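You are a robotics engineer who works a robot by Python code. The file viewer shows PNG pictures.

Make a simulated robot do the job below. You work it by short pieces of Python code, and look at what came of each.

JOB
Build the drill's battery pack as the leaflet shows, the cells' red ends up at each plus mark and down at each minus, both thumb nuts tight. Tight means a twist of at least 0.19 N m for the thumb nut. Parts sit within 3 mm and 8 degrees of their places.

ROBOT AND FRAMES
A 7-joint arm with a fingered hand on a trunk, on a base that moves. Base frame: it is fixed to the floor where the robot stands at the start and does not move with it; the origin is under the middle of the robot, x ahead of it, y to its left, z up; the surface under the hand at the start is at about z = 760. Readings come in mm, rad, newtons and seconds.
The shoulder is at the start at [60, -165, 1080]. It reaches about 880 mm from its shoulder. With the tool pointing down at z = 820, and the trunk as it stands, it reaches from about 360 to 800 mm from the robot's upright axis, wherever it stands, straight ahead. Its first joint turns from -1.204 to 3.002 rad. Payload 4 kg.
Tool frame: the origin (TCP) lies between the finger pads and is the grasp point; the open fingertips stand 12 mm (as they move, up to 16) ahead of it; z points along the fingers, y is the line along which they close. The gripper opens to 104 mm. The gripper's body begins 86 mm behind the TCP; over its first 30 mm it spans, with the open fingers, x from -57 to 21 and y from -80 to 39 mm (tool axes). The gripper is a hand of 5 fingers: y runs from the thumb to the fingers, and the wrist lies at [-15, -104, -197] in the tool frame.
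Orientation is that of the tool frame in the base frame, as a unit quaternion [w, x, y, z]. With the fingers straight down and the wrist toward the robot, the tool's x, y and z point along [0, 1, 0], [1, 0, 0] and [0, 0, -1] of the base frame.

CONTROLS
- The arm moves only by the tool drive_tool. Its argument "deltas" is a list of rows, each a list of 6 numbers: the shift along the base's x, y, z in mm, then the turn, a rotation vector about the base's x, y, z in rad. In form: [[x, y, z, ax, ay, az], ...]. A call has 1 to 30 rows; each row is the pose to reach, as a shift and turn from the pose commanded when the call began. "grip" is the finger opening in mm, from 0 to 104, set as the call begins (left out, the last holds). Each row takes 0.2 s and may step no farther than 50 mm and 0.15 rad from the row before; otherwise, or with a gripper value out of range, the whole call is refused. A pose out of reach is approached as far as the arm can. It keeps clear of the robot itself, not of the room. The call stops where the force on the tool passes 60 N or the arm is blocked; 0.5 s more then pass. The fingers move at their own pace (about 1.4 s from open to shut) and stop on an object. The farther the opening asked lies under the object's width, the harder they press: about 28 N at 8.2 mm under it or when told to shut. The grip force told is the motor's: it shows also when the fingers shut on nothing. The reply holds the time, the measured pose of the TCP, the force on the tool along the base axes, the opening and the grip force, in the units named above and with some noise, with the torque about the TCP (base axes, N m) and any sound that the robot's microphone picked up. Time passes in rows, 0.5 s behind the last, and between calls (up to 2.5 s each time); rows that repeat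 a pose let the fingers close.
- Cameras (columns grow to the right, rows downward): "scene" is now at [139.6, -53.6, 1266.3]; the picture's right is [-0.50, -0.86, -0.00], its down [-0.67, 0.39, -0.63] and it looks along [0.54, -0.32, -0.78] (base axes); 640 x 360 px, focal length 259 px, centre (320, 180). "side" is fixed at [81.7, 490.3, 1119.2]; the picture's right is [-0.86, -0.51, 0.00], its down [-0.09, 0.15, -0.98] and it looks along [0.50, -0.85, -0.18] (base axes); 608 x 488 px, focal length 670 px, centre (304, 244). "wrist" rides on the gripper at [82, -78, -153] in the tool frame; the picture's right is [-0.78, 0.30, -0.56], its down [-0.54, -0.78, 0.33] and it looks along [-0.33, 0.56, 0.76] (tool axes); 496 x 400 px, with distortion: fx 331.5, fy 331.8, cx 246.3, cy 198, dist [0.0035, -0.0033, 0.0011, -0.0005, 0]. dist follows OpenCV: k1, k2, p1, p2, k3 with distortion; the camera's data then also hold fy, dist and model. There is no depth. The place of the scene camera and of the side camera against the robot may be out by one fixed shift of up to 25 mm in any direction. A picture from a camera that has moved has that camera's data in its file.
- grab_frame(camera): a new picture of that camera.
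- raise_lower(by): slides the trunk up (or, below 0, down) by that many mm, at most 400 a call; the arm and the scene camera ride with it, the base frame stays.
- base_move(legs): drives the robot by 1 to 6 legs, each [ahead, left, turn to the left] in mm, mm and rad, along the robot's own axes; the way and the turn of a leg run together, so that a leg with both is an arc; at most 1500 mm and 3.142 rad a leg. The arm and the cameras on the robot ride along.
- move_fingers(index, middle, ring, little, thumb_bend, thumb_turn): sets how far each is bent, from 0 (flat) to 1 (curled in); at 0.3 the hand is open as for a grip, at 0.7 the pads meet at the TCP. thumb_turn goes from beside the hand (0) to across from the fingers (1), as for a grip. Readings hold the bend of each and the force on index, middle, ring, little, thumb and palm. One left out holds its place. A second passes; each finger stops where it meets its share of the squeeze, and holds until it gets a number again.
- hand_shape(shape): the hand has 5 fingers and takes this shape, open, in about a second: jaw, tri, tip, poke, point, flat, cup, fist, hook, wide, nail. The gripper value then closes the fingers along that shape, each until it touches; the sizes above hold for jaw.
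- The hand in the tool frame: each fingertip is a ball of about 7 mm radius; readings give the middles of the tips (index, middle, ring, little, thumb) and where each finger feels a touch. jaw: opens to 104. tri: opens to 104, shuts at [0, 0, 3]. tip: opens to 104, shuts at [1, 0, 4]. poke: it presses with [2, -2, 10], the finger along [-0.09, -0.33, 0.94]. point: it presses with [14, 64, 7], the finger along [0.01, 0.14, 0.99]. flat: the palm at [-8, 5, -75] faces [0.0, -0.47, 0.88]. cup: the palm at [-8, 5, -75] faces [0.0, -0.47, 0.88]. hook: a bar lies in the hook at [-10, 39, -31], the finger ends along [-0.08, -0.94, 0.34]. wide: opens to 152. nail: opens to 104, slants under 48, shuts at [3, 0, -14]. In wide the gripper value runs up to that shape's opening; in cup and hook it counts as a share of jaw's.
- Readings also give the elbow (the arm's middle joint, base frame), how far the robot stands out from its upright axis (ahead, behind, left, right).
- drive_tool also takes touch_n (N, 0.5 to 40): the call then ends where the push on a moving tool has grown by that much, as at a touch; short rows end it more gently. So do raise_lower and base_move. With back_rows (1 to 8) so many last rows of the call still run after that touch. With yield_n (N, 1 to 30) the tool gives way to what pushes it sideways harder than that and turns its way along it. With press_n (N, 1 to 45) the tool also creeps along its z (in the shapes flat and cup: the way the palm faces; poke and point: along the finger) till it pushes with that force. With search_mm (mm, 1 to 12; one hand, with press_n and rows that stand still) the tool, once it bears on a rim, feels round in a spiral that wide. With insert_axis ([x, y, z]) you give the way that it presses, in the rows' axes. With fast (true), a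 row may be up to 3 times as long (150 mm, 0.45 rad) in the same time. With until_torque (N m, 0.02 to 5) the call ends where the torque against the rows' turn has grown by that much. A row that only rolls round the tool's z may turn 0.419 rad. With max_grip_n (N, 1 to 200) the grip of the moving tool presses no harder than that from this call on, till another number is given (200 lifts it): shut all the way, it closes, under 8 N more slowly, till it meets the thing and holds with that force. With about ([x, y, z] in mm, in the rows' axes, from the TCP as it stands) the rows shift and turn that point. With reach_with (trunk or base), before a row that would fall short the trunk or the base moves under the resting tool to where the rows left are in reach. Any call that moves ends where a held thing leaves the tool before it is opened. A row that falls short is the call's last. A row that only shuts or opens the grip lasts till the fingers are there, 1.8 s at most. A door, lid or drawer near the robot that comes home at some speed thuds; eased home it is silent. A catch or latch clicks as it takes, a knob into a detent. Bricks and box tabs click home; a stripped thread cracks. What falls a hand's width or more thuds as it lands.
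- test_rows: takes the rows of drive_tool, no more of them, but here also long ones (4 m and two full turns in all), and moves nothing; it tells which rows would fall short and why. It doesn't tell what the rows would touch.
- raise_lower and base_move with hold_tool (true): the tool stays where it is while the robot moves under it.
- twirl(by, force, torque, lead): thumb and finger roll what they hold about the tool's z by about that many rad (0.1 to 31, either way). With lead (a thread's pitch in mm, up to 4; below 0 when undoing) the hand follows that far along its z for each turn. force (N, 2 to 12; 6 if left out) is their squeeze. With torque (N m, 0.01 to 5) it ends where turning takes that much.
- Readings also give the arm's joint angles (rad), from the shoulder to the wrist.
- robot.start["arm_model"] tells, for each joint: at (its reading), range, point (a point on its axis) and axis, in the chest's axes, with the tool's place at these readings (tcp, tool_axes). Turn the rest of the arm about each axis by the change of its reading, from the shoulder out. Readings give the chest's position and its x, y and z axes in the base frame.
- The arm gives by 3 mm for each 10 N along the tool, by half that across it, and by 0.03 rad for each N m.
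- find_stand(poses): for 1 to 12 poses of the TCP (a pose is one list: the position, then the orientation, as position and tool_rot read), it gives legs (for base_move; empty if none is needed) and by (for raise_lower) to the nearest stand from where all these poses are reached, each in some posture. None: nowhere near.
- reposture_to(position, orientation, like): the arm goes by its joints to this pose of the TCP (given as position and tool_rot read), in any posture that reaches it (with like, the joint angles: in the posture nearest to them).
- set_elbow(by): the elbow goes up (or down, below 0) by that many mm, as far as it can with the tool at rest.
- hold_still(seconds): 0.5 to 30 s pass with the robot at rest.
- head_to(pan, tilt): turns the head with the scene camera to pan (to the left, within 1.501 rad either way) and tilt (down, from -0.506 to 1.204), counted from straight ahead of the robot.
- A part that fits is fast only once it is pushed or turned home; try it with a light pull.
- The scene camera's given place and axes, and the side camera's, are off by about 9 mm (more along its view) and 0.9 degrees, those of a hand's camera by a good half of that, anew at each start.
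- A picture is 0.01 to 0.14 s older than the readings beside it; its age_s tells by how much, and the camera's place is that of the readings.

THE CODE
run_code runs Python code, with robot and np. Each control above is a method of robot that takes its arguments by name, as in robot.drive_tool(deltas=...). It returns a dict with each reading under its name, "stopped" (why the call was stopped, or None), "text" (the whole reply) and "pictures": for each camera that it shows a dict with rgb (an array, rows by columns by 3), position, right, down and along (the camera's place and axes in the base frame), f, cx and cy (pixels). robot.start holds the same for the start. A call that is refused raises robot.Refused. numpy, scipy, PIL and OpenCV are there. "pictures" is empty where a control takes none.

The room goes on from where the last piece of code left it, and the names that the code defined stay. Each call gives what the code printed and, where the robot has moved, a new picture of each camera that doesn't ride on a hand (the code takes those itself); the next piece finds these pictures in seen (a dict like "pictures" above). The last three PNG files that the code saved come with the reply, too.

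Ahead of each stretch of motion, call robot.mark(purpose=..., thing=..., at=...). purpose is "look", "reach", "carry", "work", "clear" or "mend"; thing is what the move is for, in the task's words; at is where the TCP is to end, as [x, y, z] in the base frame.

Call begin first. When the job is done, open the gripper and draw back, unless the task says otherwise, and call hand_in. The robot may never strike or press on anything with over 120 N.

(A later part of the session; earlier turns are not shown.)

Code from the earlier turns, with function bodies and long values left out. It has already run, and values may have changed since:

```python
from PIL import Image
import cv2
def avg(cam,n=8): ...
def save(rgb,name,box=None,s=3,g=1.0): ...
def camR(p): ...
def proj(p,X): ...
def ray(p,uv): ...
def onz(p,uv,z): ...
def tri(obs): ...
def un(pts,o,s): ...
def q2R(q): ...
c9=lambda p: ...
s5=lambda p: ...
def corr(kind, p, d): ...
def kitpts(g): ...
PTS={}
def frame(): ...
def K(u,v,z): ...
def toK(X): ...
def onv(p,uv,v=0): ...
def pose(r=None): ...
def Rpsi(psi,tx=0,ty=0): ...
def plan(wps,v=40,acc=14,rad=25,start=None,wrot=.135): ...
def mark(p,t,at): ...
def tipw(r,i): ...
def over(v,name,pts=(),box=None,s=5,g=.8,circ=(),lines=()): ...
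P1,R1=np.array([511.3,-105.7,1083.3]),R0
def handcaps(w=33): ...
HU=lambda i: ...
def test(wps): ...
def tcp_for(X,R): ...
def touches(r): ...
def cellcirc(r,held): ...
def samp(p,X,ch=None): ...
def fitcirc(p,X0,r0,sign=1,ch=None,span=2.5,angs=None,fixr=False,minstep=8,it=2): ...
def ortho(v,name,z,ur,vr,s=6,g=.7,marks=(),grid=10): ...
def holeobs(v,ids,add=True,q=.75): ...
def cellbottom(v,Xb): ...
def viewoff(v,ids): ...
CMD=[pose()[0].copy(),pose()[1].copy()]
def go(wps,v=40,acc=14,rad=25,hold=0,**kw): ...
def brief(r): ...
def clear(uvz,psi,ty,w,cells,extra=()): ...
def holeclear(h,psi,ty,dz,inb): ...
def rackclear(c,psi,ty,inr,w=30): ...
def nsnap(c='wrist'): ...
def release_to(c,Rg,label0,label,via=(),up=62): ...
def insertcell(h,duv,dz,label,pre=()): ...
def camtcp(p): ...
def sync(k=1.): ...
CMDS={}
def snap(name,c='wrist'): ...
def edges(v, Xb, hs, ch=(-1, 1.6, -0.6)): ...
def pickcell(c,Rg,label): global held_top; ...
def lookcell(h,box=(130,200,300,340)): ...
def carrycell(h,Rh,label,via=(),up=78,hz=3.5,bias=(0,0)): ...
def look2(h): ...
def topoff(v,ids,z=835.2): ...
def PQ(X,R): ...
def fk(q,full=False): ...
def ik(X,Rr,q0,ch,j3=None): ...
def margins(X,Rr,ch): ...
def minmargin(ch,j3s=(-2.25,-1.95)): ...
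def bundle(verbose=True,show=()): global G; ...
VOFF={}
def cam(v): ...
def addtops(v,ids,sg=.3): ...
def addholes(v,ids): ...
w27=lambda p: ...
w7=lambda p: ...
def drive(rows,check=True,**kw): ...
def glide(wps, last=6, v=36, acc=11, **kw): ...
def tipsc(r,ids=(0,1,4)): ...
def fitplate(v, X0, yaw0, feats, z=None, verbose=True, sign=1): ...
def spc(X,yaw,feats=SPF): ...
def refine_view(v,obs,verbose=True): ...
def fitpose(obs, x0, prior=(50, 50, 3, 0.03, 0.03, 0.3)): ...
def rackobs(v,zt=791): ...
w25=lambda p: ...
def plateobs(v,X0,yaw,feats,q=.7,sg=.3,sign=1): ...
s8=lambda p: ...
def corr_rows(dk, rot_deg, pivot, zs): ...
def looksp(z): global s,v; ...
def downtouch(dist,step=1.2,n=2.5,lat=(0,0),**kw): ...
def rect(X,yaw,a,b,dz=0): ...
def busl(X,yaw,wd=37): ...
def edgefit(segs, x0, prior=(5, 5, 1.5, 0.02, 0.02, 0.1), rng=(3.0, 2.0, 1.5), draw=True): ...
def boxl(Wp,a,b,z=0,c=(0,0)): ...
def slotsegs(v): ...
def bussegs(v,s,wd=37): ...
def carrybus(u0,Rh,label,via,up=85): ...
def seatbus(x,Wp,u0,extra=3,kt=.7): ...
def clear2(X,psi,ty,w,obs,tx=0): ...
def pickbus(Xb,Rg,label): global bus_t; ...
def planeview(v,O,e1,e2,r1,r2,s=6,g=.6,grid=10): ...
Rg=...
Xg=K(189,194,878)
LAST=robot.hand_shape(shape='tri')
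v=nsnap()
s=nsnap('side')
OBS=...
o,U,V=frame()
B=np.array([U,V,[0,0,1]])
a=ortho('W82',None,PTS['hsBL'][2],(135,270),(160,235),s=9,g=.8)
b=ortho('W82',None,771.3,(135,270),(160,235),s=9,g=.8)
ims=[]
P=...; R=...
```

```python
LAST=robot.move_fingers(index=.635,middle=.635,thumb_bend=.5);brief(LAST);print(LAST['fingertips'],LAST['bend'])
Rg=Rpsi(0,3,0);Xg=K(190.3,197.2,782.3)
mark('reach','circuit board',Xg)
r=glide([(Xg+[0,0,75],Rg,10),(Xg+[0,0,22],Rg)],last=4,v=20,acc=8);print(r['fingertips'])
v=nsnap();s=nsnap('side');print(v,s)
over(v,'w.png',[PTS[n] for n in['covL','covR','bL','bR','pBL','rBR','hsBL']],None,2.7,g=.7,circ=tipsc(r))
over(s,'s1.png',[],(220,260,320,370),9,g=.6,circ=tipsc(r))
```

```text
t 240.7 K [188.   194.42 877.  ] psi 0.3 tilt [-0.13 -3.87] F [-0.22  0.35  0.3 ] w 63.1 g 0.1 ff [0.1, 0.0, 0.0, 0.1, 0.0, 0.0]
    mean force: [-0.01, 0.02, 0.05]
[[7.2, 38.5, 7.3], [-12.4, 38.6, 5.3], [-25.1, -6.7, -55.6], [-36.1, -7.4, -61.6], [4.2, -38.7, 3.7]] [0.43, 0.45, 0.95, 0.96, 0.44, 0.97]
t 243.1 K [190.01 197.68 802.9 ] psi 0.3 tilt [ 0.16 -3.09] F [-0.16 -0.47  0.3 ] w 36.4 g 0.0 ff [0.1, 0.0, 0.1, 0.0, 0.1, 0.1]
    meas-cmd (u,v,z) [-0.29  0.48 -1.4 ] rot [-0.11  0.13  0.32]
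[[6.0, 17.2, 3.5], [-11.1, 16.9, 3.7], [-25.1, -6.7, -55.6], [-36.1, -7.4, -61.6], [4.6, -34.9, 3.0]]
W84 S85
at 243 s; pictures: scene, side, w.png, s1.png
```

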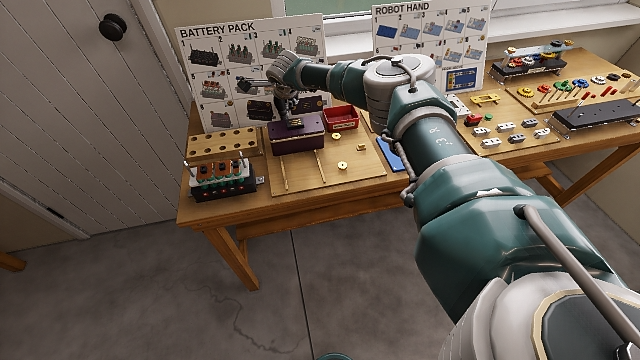

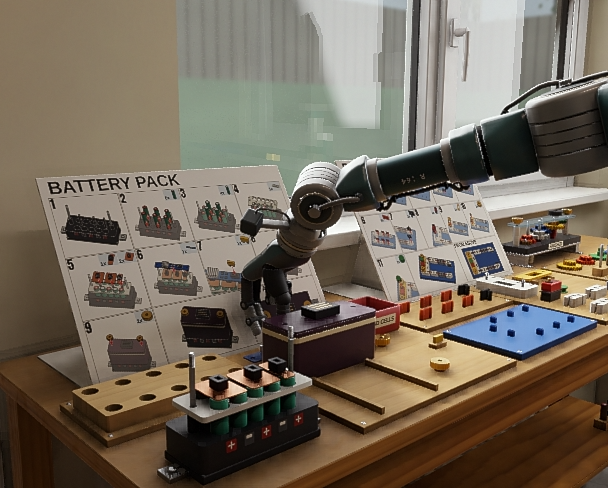

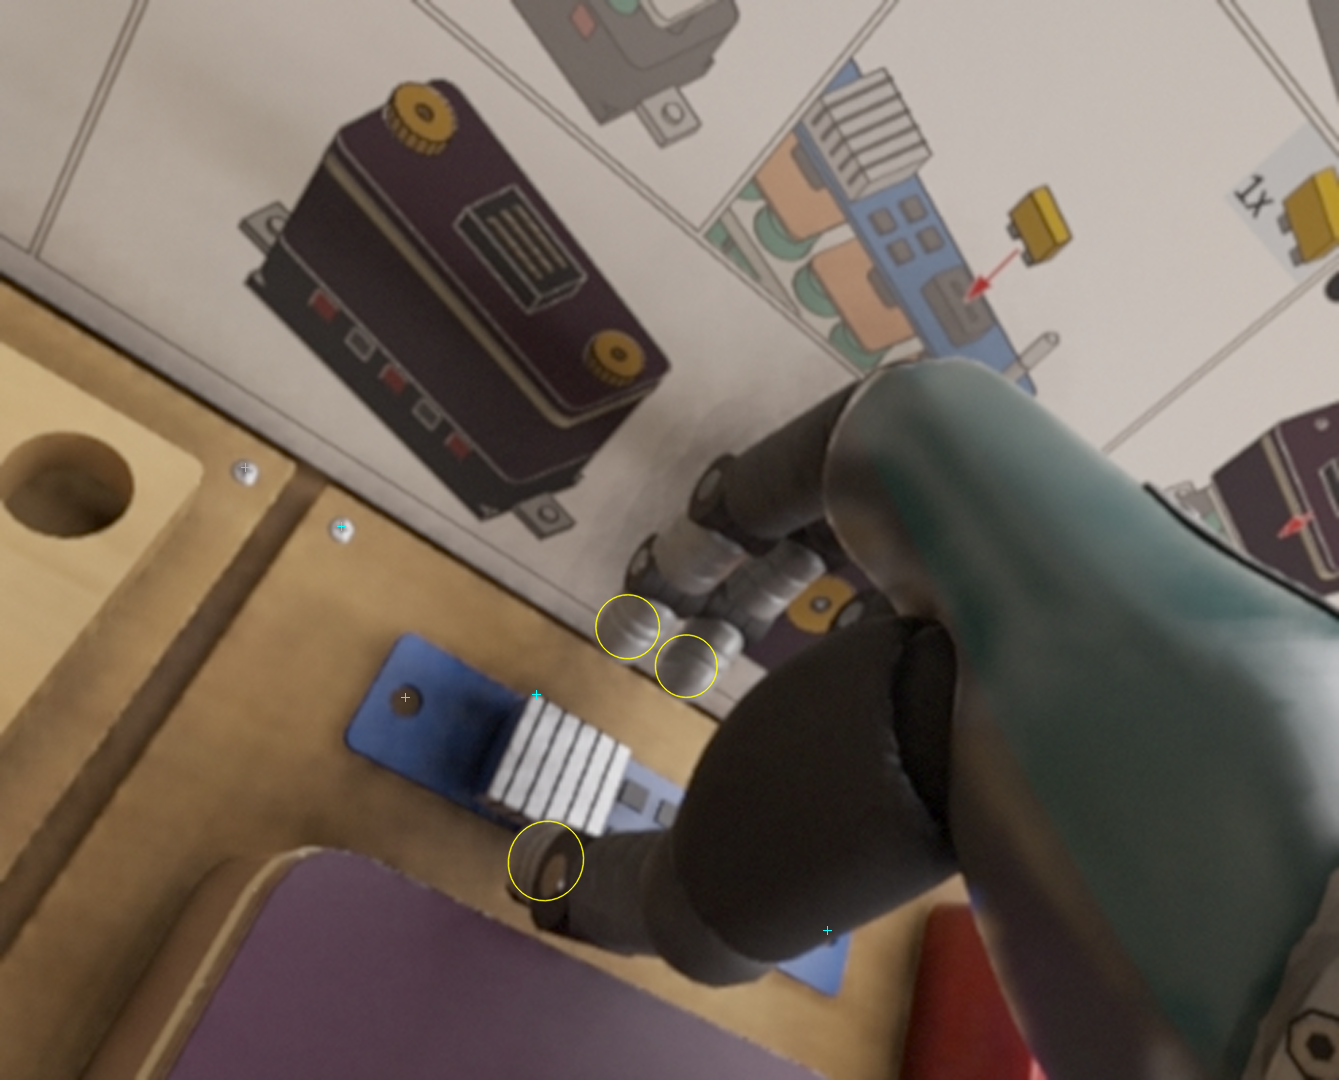

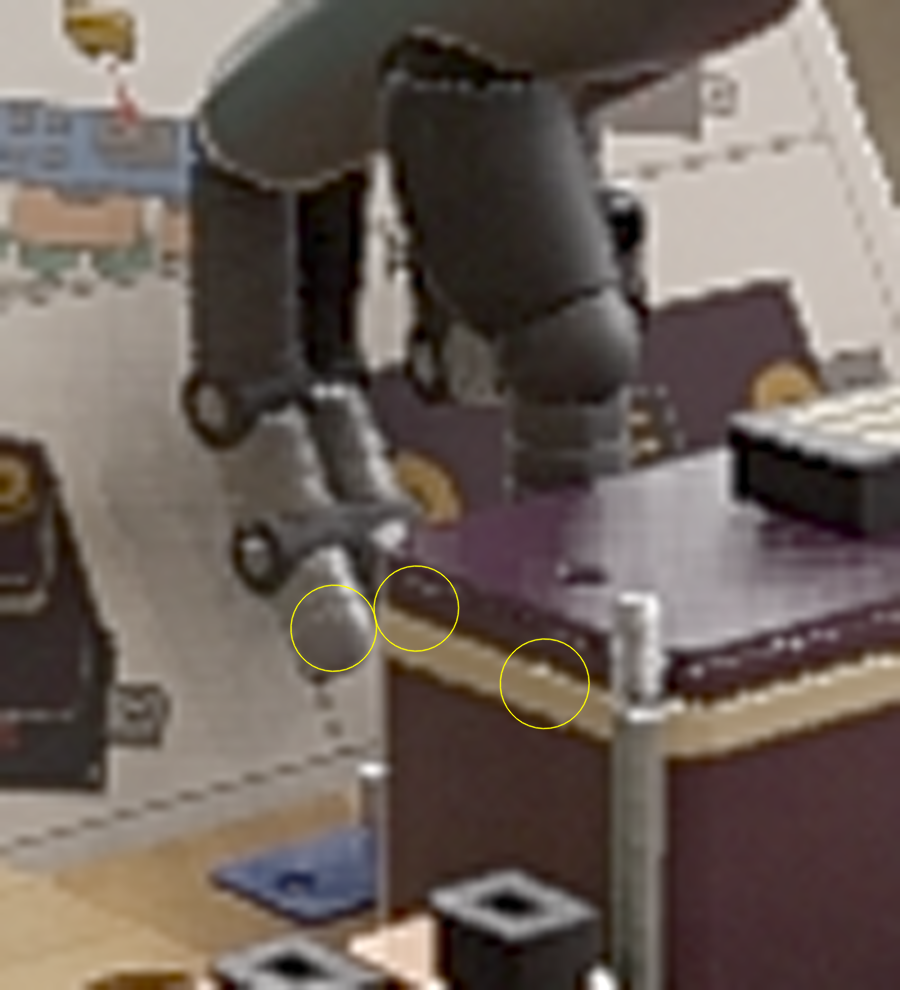

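```python
w=nsnap('wrist'); s=nsnap('side'); c=nsnap('scene'); print(w,s,c)
over(w,'a.png',[],(0,0,496,400),2,.8,circ=tipsc(LAST))
over(c,'b.png',[],(0,0,640,360),2,.8)
over(s,'c.png',[],(0,0,608,488),2,.8)
```

```text
(v, name, pts=(), box=None, s=5, g=0.8, circ=(), lines=())
W86 S87 C88
at 243 s; pictures: a.png, b.png, c.png
```

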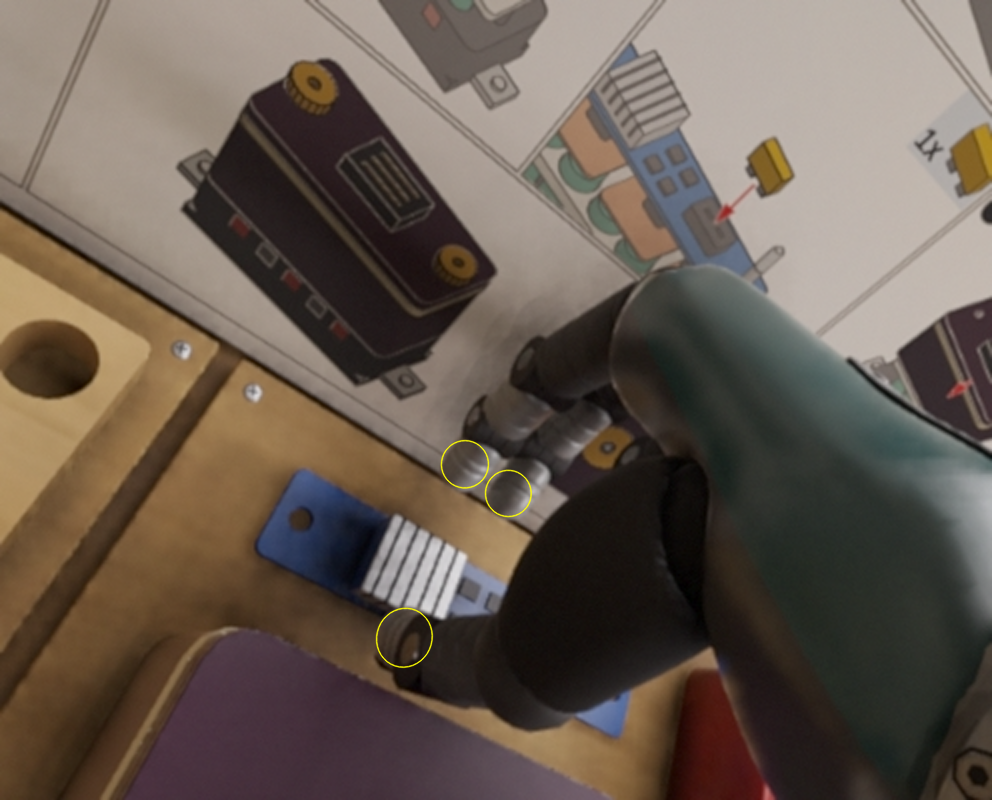

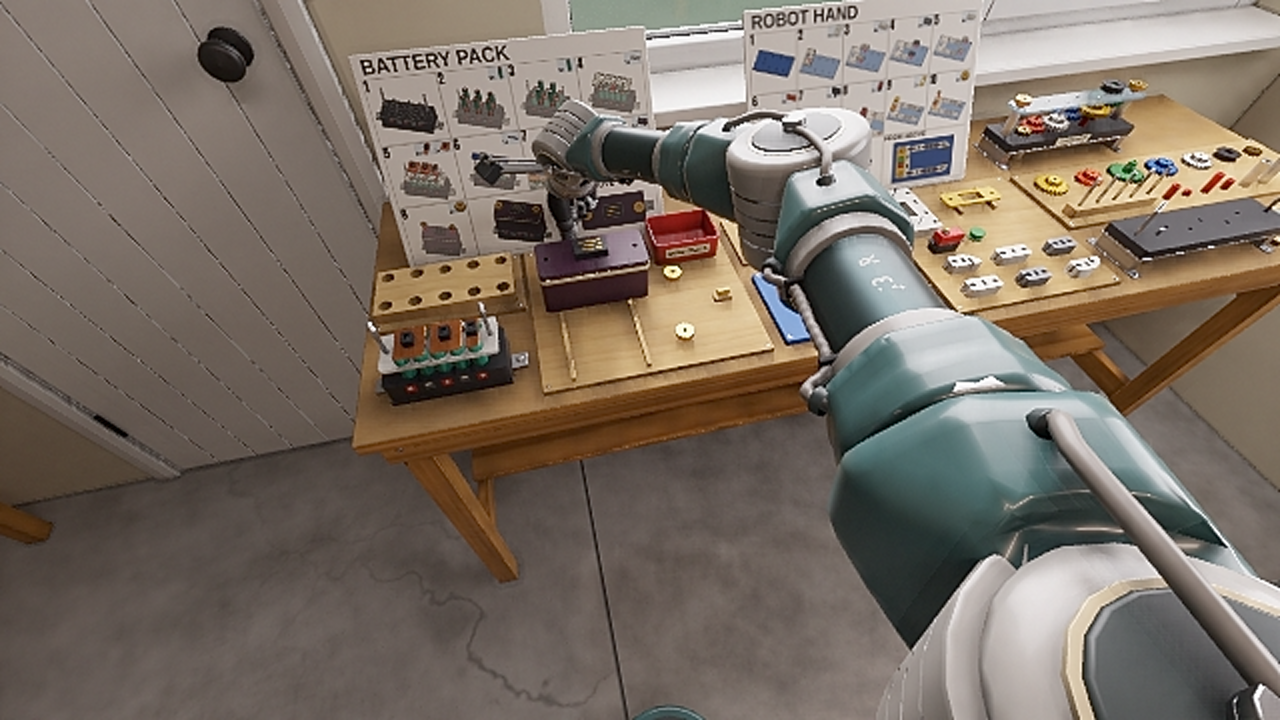

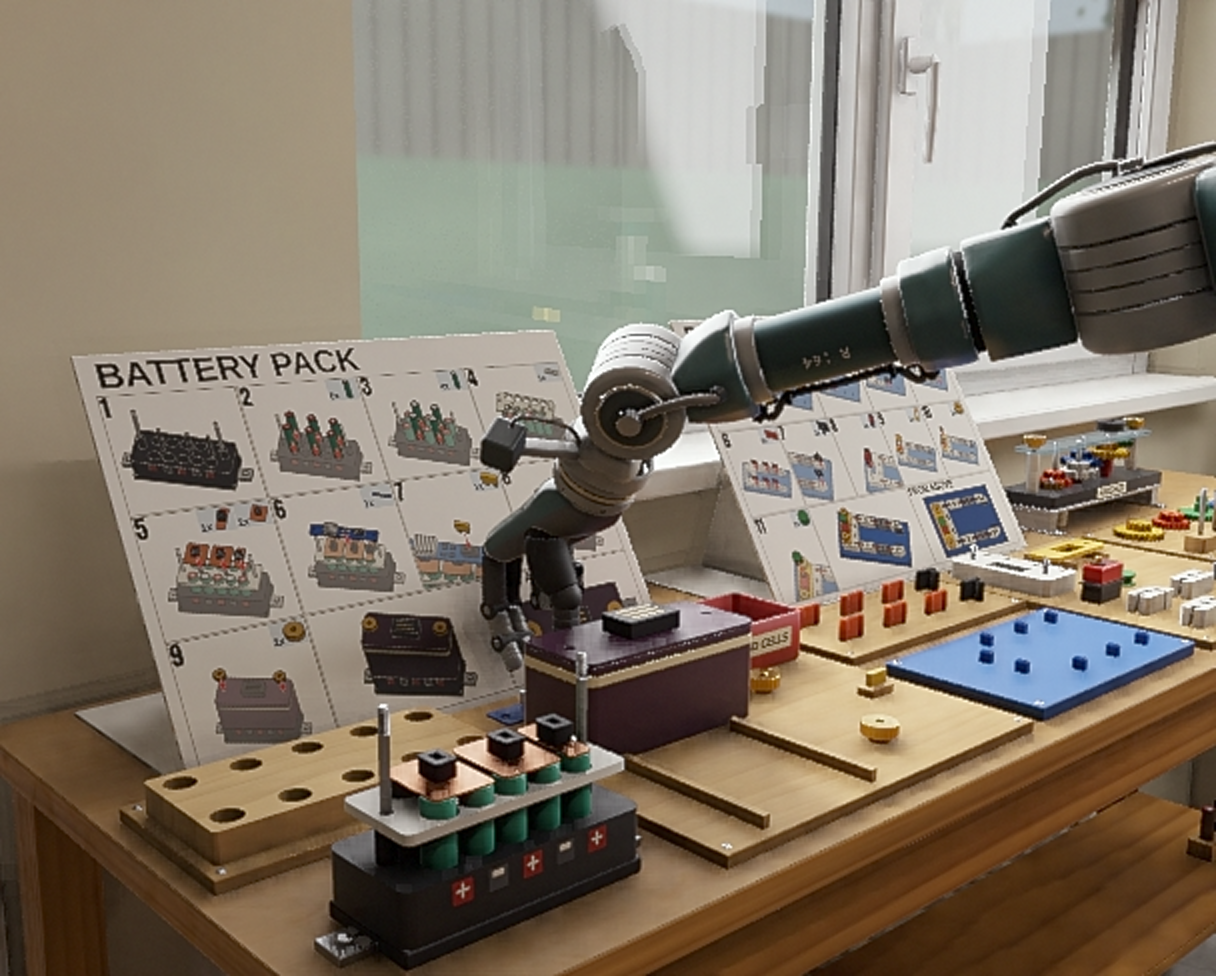

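```python
mark('reach','circuit board',K(189,197.2,783))
zs=[5,10,14,17,19,20.3,21.5,22.6]
r=drive([np.r_[-U*1.2*min(1,z/14)-[0,0,z],0,0,0] for z in zs],touch_n=2.5)
brief(r); print(toK(CMD[0]), r['fingertips'], touches(r))
w=nsnap('wrist'); s=nsnap('side'); print(w,s)
over(w,'a.png',[],(100,170,340,380),4,.8,circ=tipsc(LAST))
over(s,'c.png',[],(200,240,400,400),5,.8)
```

```text
t 244.7 K [186.98 197.97 787.  ] psi 0.3 tilt [ 0.16 -3.09] F [-0.04 -0.54  0.1 ] w 36.4 g 0.0 ff [0.1, 0.0, 0.0, 0.0, 0.0, 0.0]
    stopped in row 6: the force on the tool changed by as much as was asked; the commanded pose now lies on the row's line, as far along as the tool got
    meas-cmd (u,v,z) [-2.12  0.77  0.  ] rot [-0.11  0.13  0.32]
t 244.7 K [186.98 197.97 787.  ] psi 0.3 tilt [ 0.16 -3.09] F [-0.04 -0.54  0.1 ] w 36.4 g 0.0 ff [0.1, 0.0, 0.0, 0.0, 0.0, 0.0]
    stopped in row 6: the force on the tool changed by as much as was asked; the commanded pose now lies on the row's line, as far along as the tool got
[189.1 197.2 787. ] [[6.0, 17.2, 3.5], [-10.9, 17.4, 5.6], [-25.1, -6.7, -55.6], [-36.1, -7.4, -61.6], [4.6, -34.9, 3.0]] []
W89 S90
at 245 s; pictures: scene, side, a.png, c.png
```

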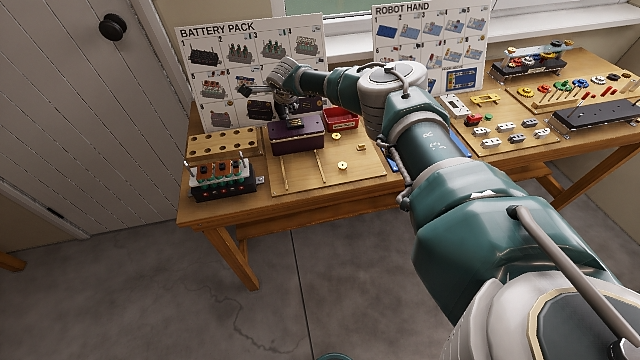

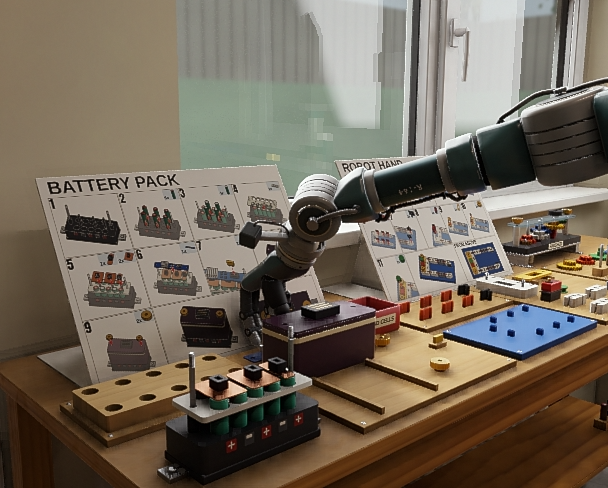

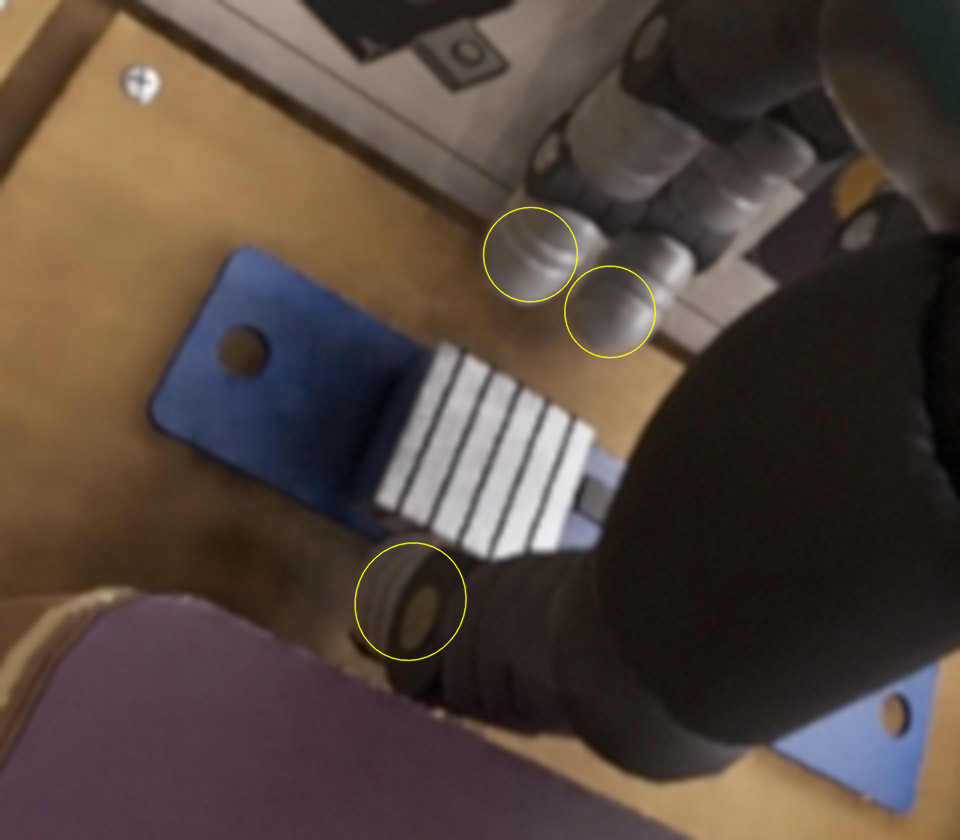

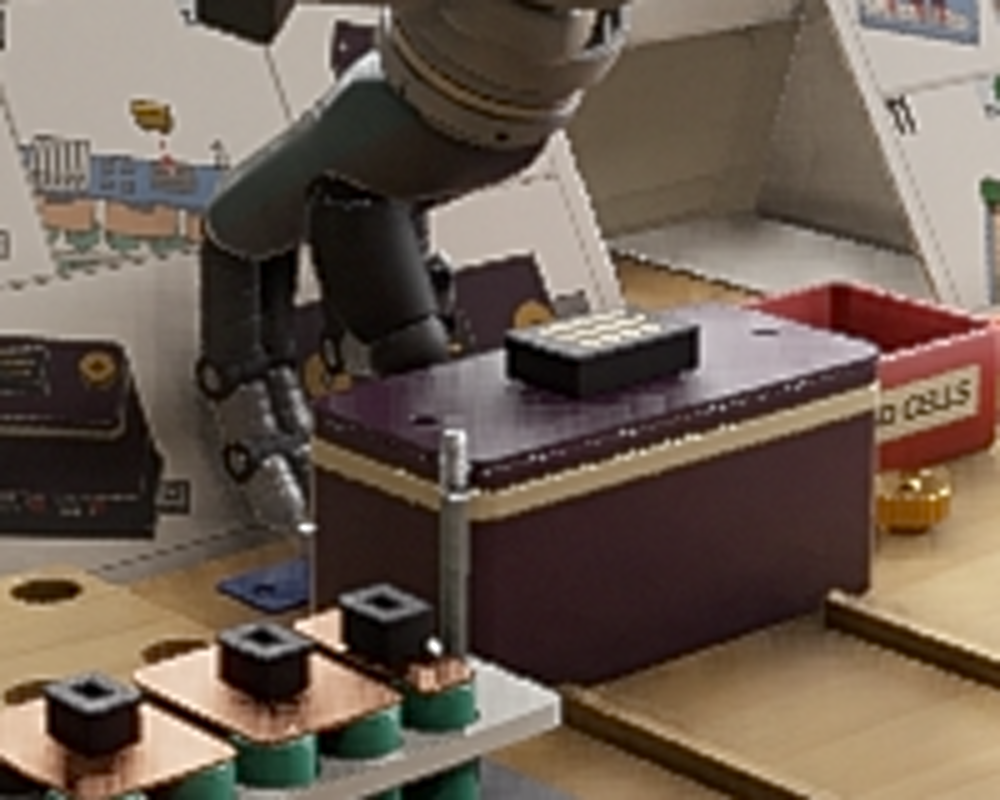

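```python
print(LAST['text'])
a=np.asarray(cam('S87')['rgb'],float); b=np.asarray(cam('S90')['rgb'],float)
d=np.clip(np.abs(a-b).max(2)*4,0,255).astype(np.uint8)
Image.fromarray(cv2.resize(d[150:450,20:420],None,fx=3,fy=3,interpolation=cv2.INTER_NEAREST)).save('a.png')
over('S90','c.png',[],(225,290,295,370),12,.6,circ=tipsc(LAST))
```

```text
time: 244.7
position: [598.2, -298.9, 787.0]
tool_rot: [-0.021, 0.805, 0.592, -0.017]
wrist_force: [-0.5, 0.2, 0.1]
moment: [0.0, 0.0, 0.02]
width: 36.4
grip_force: 0.0
shape: fingers
bend: [0.63, 0.62, 0.95, 0.96, 0.52, 0.98]
finger forces: [0.1, 0.0, 0.0, 0.0, 0.0, 0.0]
fingertips: [[6.0, 17.2, 3.5], [-10.9, 17.4, 5.6], [-25.1, -6.7, -55.6], [-36.1, -7.4, -61.6], [4.6, -34.9, 3.0]]
joint angles: [1.372, 0.553, -1.74, 0.756, -1.899, 0.771, -2.407]
elbow: [199.7, -324.7, 1088.9]
joints allow a turn about the tool's z of: [0.698, -0.175]
trunk travel left (down, up): [-647.0, 263.0]
robot x, y, heading: [-156.2, -2.3, 0.002]
stands out: [807.0, 240.0, 240.0, 396.0]
chest position: [-151.5, -3.3, 1152.9]
chest axes: [[1.0, 0.0021, -0.0034], [-0.0021, 1.0, 0.0029], [0.0034, -0.0029, 1.0]]
head pan, tilt: [-0.529, 0.888]
stopped in row 6: the force on the tool changed by as much as was asked; the commanded pose now lies on the row's line, as far along as the tool got
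at 245 s; pictures: a.png, c.png
```

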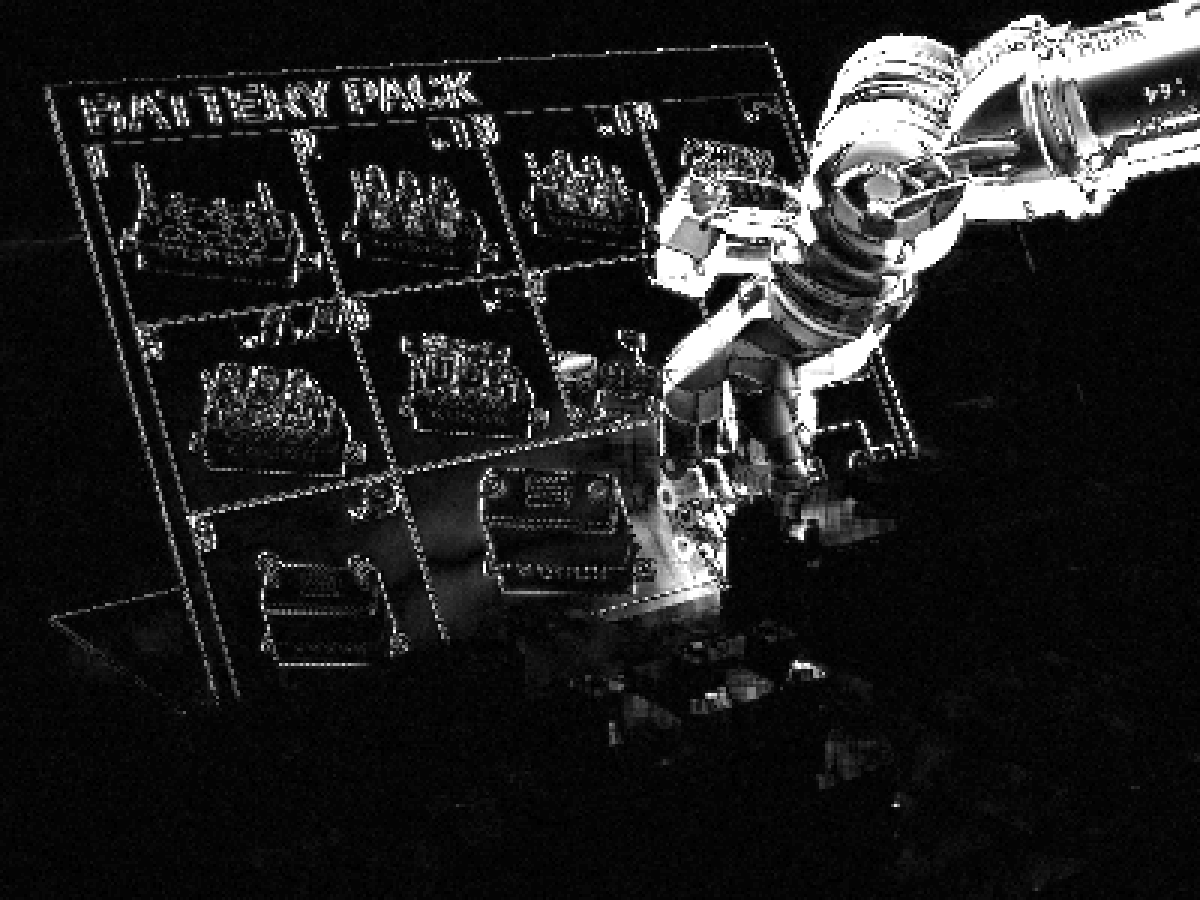

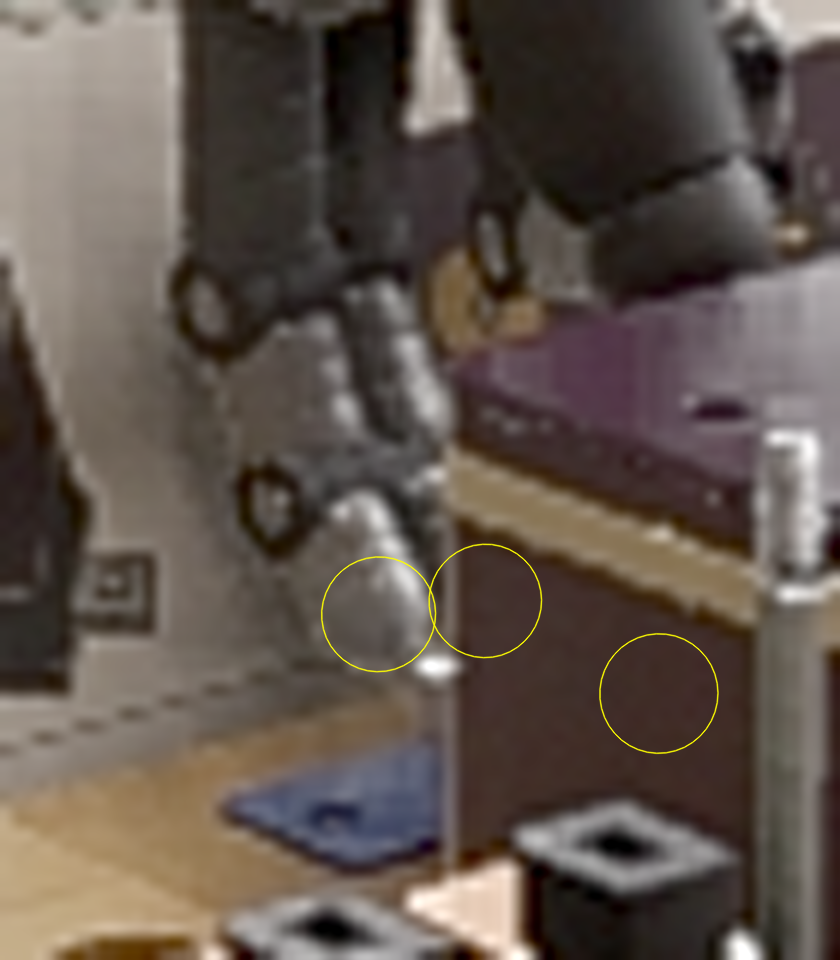

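```python
ga=cv2.cvtColor(np.asarray(cam('S87')['rgb']),cv2.COLOR_RGB2GRAY).astype(np.float32); gb=cv2.cvtColor(np.asarray(cam('S90')['rgb']),cv2.COLOR_RGB2GRAY).astype(np.float32)
def shift(ga,gb,box):
    x0,y0,x1,y1=box; W=np.eye(2,3,dtype=np.float32)
    _,W=cv2.findTransformECC(ga[y0:y1,x0:x1],gb[y0:y1,x0:x1],W,cv2.MOTION_TRANSLATION,(3,100,1e-6),None,3); return W[:,2]
print('leaflet px',shift(ga,gb,(50,180,200,250)),shift(ga,gb,(90,300,200,370)),'cover',shift(ga,gb,(300,310,380,360)))
mark('reach','circuit board',K(189.1,197.2,782.5))
LAST=robot.move_fingers(index=.672,middle=.672)
brief(LAST); print(LAST['fingertips'],LAST['bend'],touches(LAST))
w=nsnap('wrist'); print(w)
over(w,'a.png',[],(100,170,340,380),4,.8,circ=tipsc(LAST))
```

```text
leaflet px [-0.53 -0.11] [-0.35 -0.09] cover [-0.08  0.04]
t 246.2 K [186.98 197.97 786.8 ] psi 0.3 tilt [ 0.16 -3.09] F [-0.73 -0.02 -0.2 ] w 30.7 g 0.1 ff [0.0, 0.1, 0.0, 0.0, 0.0, 0.1]
    mean force: [0.11, 0.07, -0.25]
[[6.0, 10.8, 3.9], [-10.8, 10.9, 4.1], [-25.1, -6.7, -55.6], [-36.1, -7.4, -61.6], [4.6, -34.9, 3.0]] [0.67, 0.67, 0.95, 0.96, 0.54, 0.98] []
W91
at 246 s; pictures: scene, side, a.png
```

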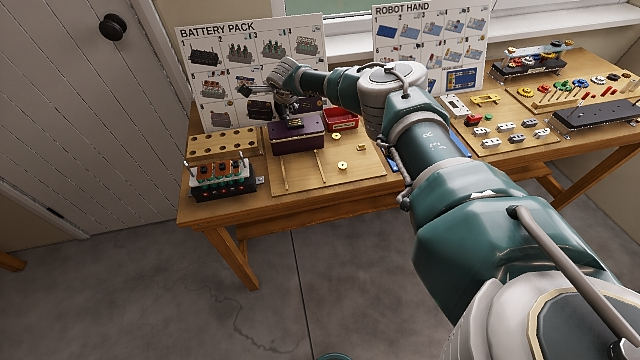

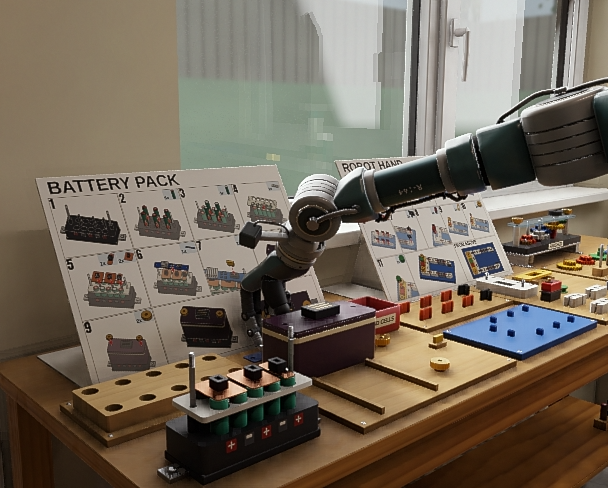

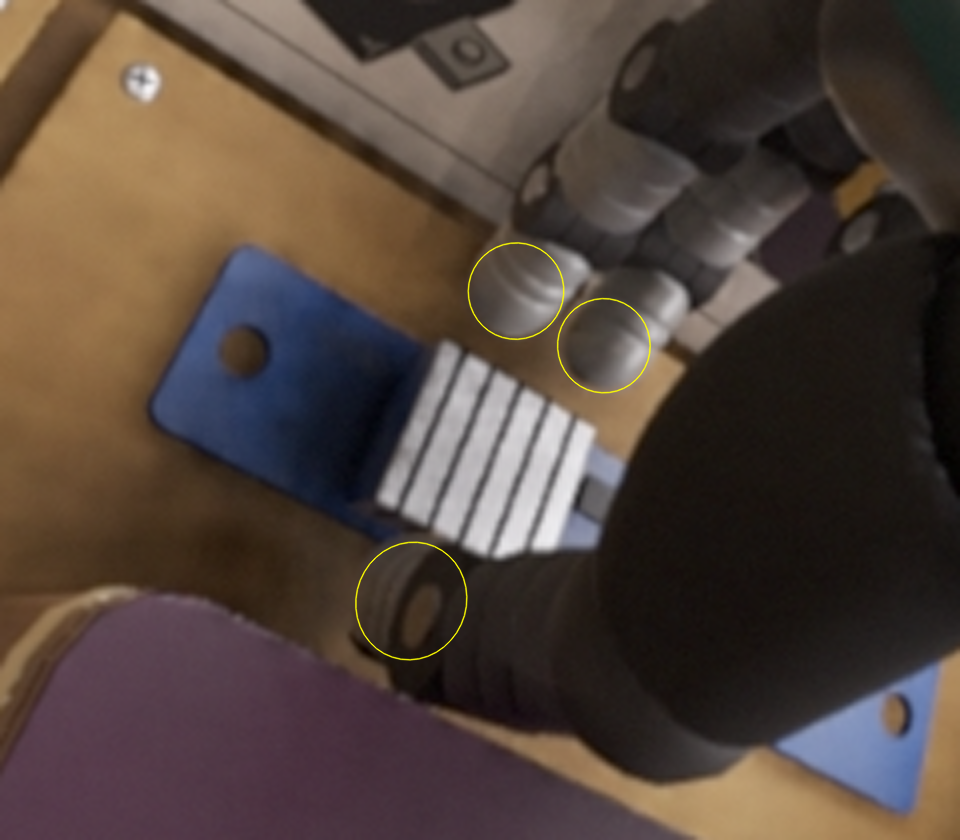

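```python
p=cam('W91')
for nm,X in [('bL',K(154.1,185,771.4)),('bR',K(283.1,185.15,771.4))]:
    f=fitcirc(p,X,3.7,sign=1,ch=2,span=3.5)
    print(nm, None if f is None else (toK(f[0]),f[1:]))
px=lambda x,y:(100+(x+.5)/4-.5,170+(y+.5)/4-.5)
for q in [(442,342),(594,424),(376,504)]: print(toK(onz(p,px(*q),781.5)))
for q in [(245,352),(895,714)]: print(toK(onz(p,px(*q),771.4)))
P,R=pose()
print('tips by reading',[toK(P+R@np.array(LAST['fingertips'][i])) for i in (0,1,4)])
ortho('W91','a.png',781.5,(140,230),(150,230),10,marks=[toK(P+R@np.array(LAST['fingertips'][i])) for i in (0,1,4)]);
```

```text
Traceback (most recent call last):
  File "code75", line 3, in <module>
    f=fitcirc(p,X,3.7,sign=1,ch=2,span=3.5)
  File "code14", line 12, in fitcirc
    t=np.arange(-span,span+.01,.1); I=samp(p,c+D[:,None]*(r+t)[None,:,None],ch)
                                      ~~~~^^^^^^^^^^^^^^^^^^^^^^^^^^^^^^^^^^^^^
  File "code14", line 5, in samp
    a=a.mean(2) if ch is None else a@np.array(ch,float)
                                   ~^~~~~~~~~~~~~~~~~~~
ValueError: matmul: Input operand 1 does not have enough dimensions (has 0, gufunc core with signature (n?,k),(k,m?)->(n?,m?) requires 1)
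at 246 s; pictures: none, as the robot has not moved
```

```python
p=cam('W91')
for nm,X in [('bL',K(154.1,185,771.4)),('bR',K(283.1,185.15,771.4))]:
    f=fitcirc(p,X,3.7,sign=1,ch=(-1,0,1),span=3.5)
    print(nm, None if f is None else (toK(f[0]),f[1:]))
px=lambda x,y:(100+(x+.5)/4-.5,170+(y+.5)/4-.5)
for q in [(442,342),(594,424),(376,504)]: print(toK(onz(p,px(*q),781.5)))
for q in [(245,352),(895,714)]: print(toK(onz(p,px(*q),771.4)))
P,R=pose()
print('tips by reading',[toK(P+R@np.array(LAST['fingertips'][i])) for i in (0,1,4)])
ortho('W91','a.png',781.5,(140,230),(150,230),10,marks=[toK(P+R@np.array(LAST['fingertips'][i])) for i in (0,1,4)]);
```

```text
bL (array([153.85, 183.82, 771.4 ]), (np.float64(3.380448626395174), 1.0))
bR (array([281.33, 183.53, 771.4 ]), (np.float64(2.9542244744398345), 0.9583333333333334))
[176.11 195.56 781.5 ]
[203.33 196.62 781.5 ]
[176.62 171.69 781.5 ]
[154.11 183.89 771.4 ]
[281.34 183.72 771.4 ]
tips by reading [array([180.93, 208.51, 782.31]), array([197.73, 208.7 , 782.14]), array([182.57, 162.94, 785.68])]
at 246 s; pictures: a.png
```

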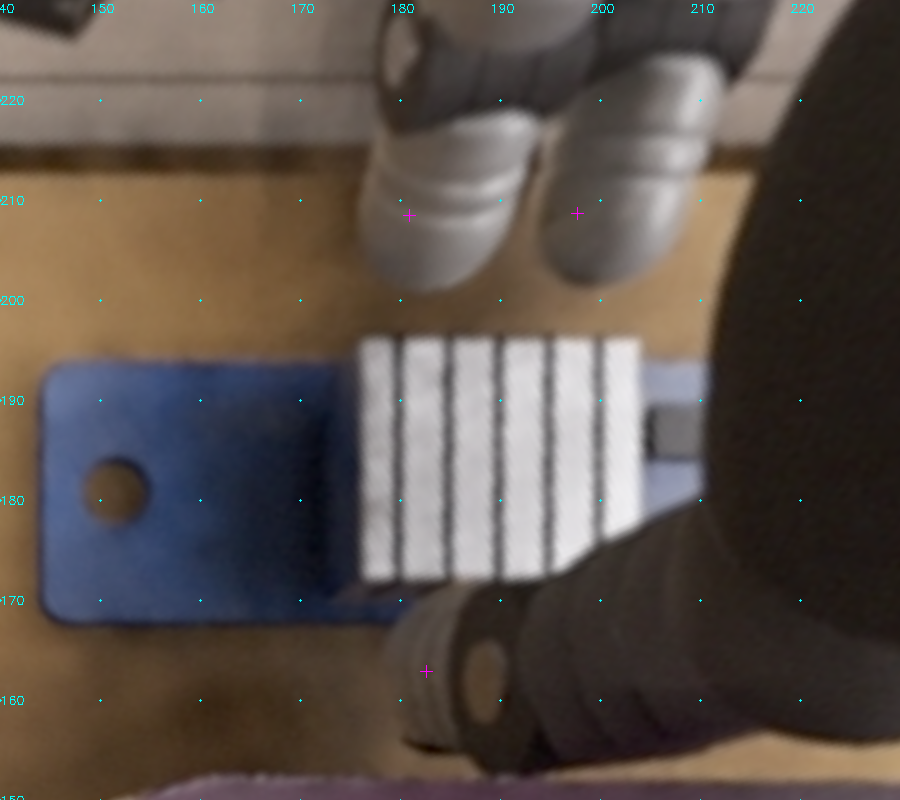

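```python
r=downtouch(5.5,1.1,2.5)
brief(r); print(toK(CMD[0]), r['fingertips'], touches(r))
w=nsnap('wrist'); s=nsnap('side'); print(w,s)
gc=cv2.cvtColor(np.asarray(cam(s)['rgb']),cv2.COLOR_RGB2GRAY).astype(np.float32)
print('leaflet px',shift(ga,gc,(50,180,200,250)),shift(ga,gc,(90,300,200,370)),'cover',shift(ga,gc,(300,310,380,360)))
over(w,'a.png',[],(100,170,340,380),4,.8,circ=tipsc(LAST))
```

```text
t 247.8 K [188.68 197.57 782.3 ] psi 0.3 tilt [ 0.16 -3.09] F [-0.2  -0.69 -0.1 ] w 30.7 g 0.1 ff [0.1, 0.0, 0.0, 0.0, 0.0, 0.0]
    meas-cmd (u,v,z) [-0.42  0.37  0.8 ] rot [-0.11  0.13  0.32]
t 247.8 K [188.68 197.57 782.3 ] psi 0.3 tilt [ 0.16 -3.09] F [-0.2  -0.69 -0.1 ] w 30.7 g 0.1 ff [0.1, 0.0, 0.0, 0.0, 0.0, 0.0]
[189.1 197.2 781.5] [[6.0, 10.8, 3.9], [-10.8, 10.9, 4.1], [-25.1, -6.7, -55.6], [-36.1, -7.4, -61.6], [4.6, -34.9, 3.0]] []
W92 S93
leaflet px [-0.54 -0.1 ] [-0.32 -0.09] cover [-0.08  0.01]
at 248 s; pictures: scene, side, a.png
```

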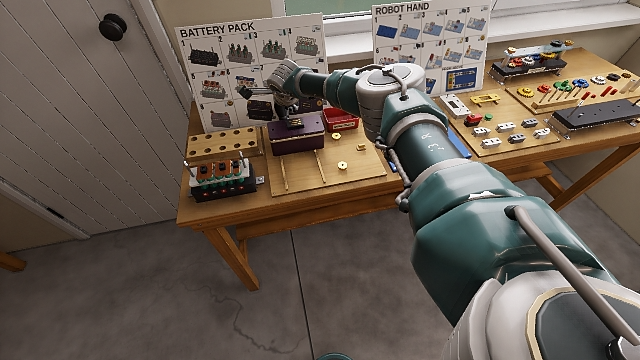

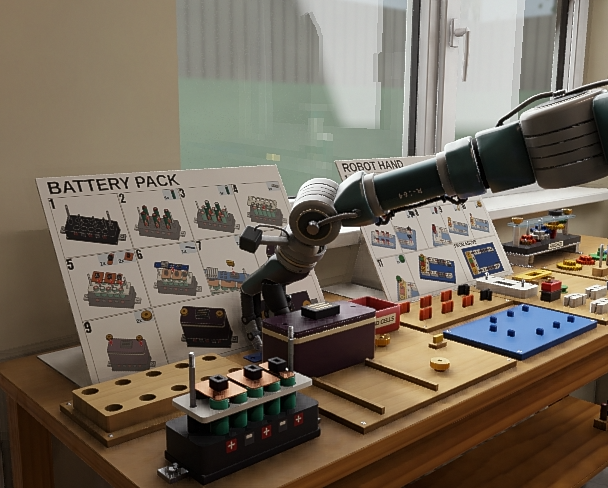

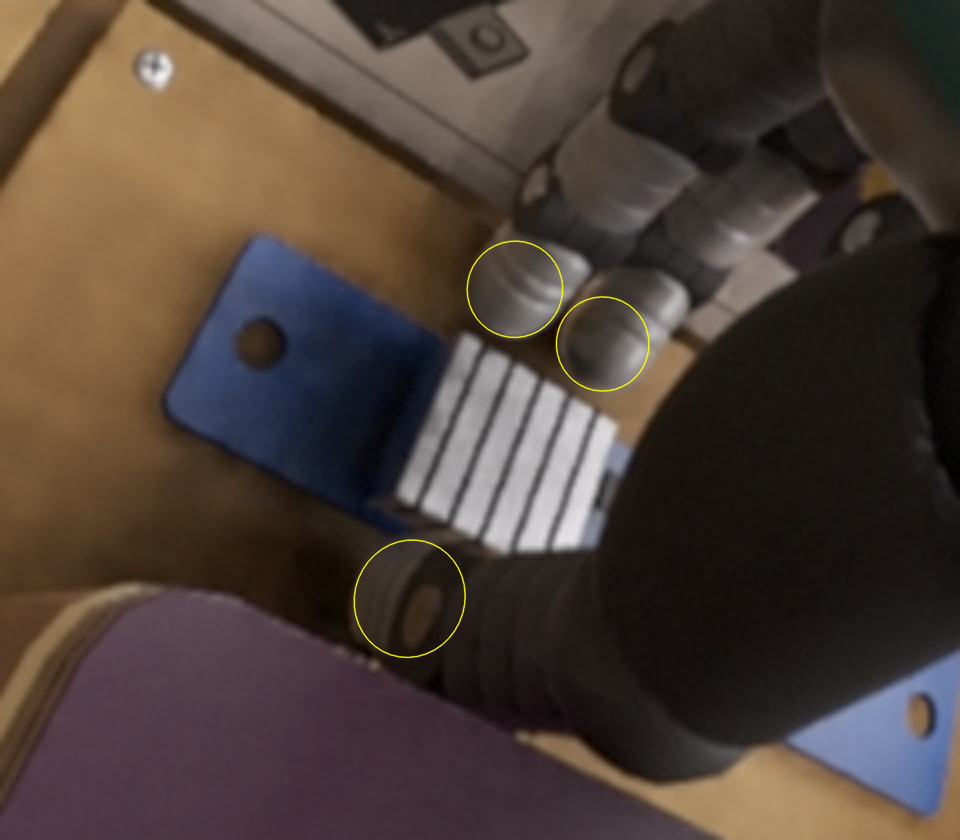

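```python
LAST=robot.move_fingers(index=.77,middle=.77,thumb_bend=.6)
brief(LAST); print(LAST['fingertips'],LAST['bend'],touches(LAST))
w=nsnap('wrist'); print(w)
over(w,'a.png',[],(100,170,340,380),4,.8,circ=tipsc(LAST))
```

```text
t 248.8 K [188.58 197.54 782.3 ] psi 0.3 tilt [ 0.16 -3.09] F [0.39 0.44 0.4 ] w 19.7 g 7.6 ff [4.4, 3.2, 0.0, 0.0, 7.5, 0.0]
    mean force: [0.05, 0.03, 0.3]
    touch: [[6.4, 2.7, 3.9], [-9.3, 1.2, 2.4], -, -, [3.4, -22.1, 2.6]]
[[6.0, 6.8, 2.8], [-11.0, 6.4, 1.4], [-25.1, -6.7, -55.6], [-36.1, -7.4, -61.6], [4.5, -27.8, 4.1]] [0.7, 0.71, 0.95, 0.96, 0.57, 0.98] [array([6.4, 2.7, 3.9]), array([-9.3,  1.2,  2.4]), array([  3.4, -22.1,   2.6])]
W94
at 249 s; pictures: scene, side, a.png
```

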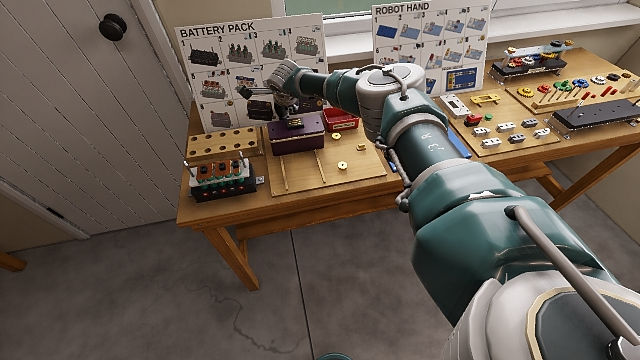

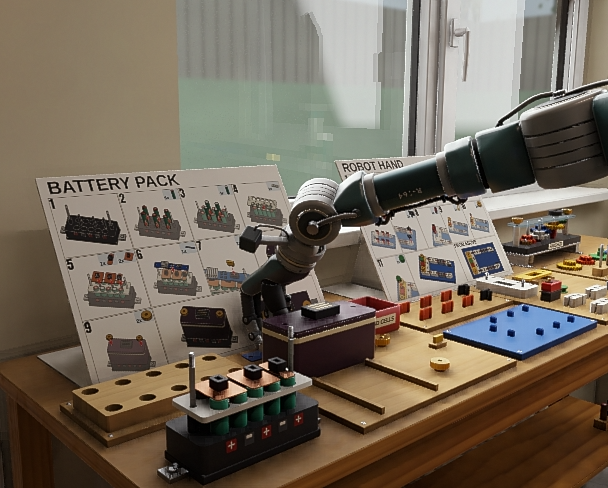

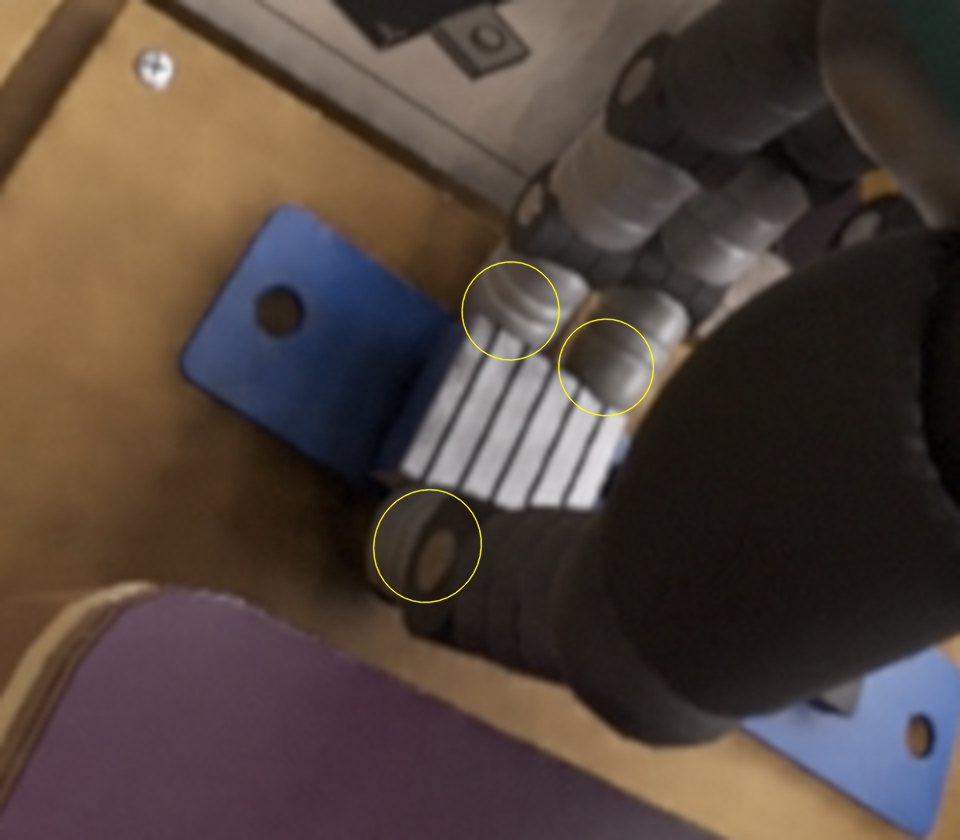

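```python
mark('carry','circuit board',K(-29,12,900))
r=drive([[0,0,z,0,0,0] for z in (2,6,14,28,48,70,88,98)])
brief(r); print(r['fingertips'],touches(r))
w=nsnap('wrist'); s=nsnap('side'); print(w,s)
over(w,'a.png',[],(100,170,380,400),4,.8,circ=tipsc(LAST))
over(s,'c.png',[],(210,230,370,330),7,.7)
```

```text
t 250.9 K [188.9  195.23 880.3 ] psi 0.3 tilt [ 0.16 -3.09] F [ 0.23  0.28 -0.3 ] w 19.7 g 8.0 ff [4.2, 3.5, 0.0, 0.1, 7.7, 0.0]
    touch: [[5.7, 0.8, 3.9], [-10.5, 0.8, 1.6], -, -, [3.6, -22.1, 3.0]]
    meas-cmd (u,v,z) [-0.2  -1.97  0.8 ] rot [-0.11  0.13  0.32]
t 250.9 K [188.9  195.23 880.3 ] psi 0.3 tilt [ 0.16 -3.09] F [ 0.23  0.28 -0.3 ] w 19.7 g 8.0 ff [4.2, 3.5, 0.0, 0.1, 7.7, 0.0]
    touch: [[5.7, 0.8, 3.9], [-10.5, 0.8, 1.6], -, -, [3.6, -22.1, 3.0]]
[[6.0, 6.8, 2.8], [-11.0, 6.4, 1.4], [-25.1, -6.7, -55.6], [-36.1, -7.4, -61.6], [4.5, -27.8, 4.1]] [array([5.7, 0.8, 3.9]), array([-10.5,   0.8,   1.6]), array([  3.6, -22.1,   3. ])]
W95 S96
at 251 s; pictures: scene, side, a.png, c.png
```

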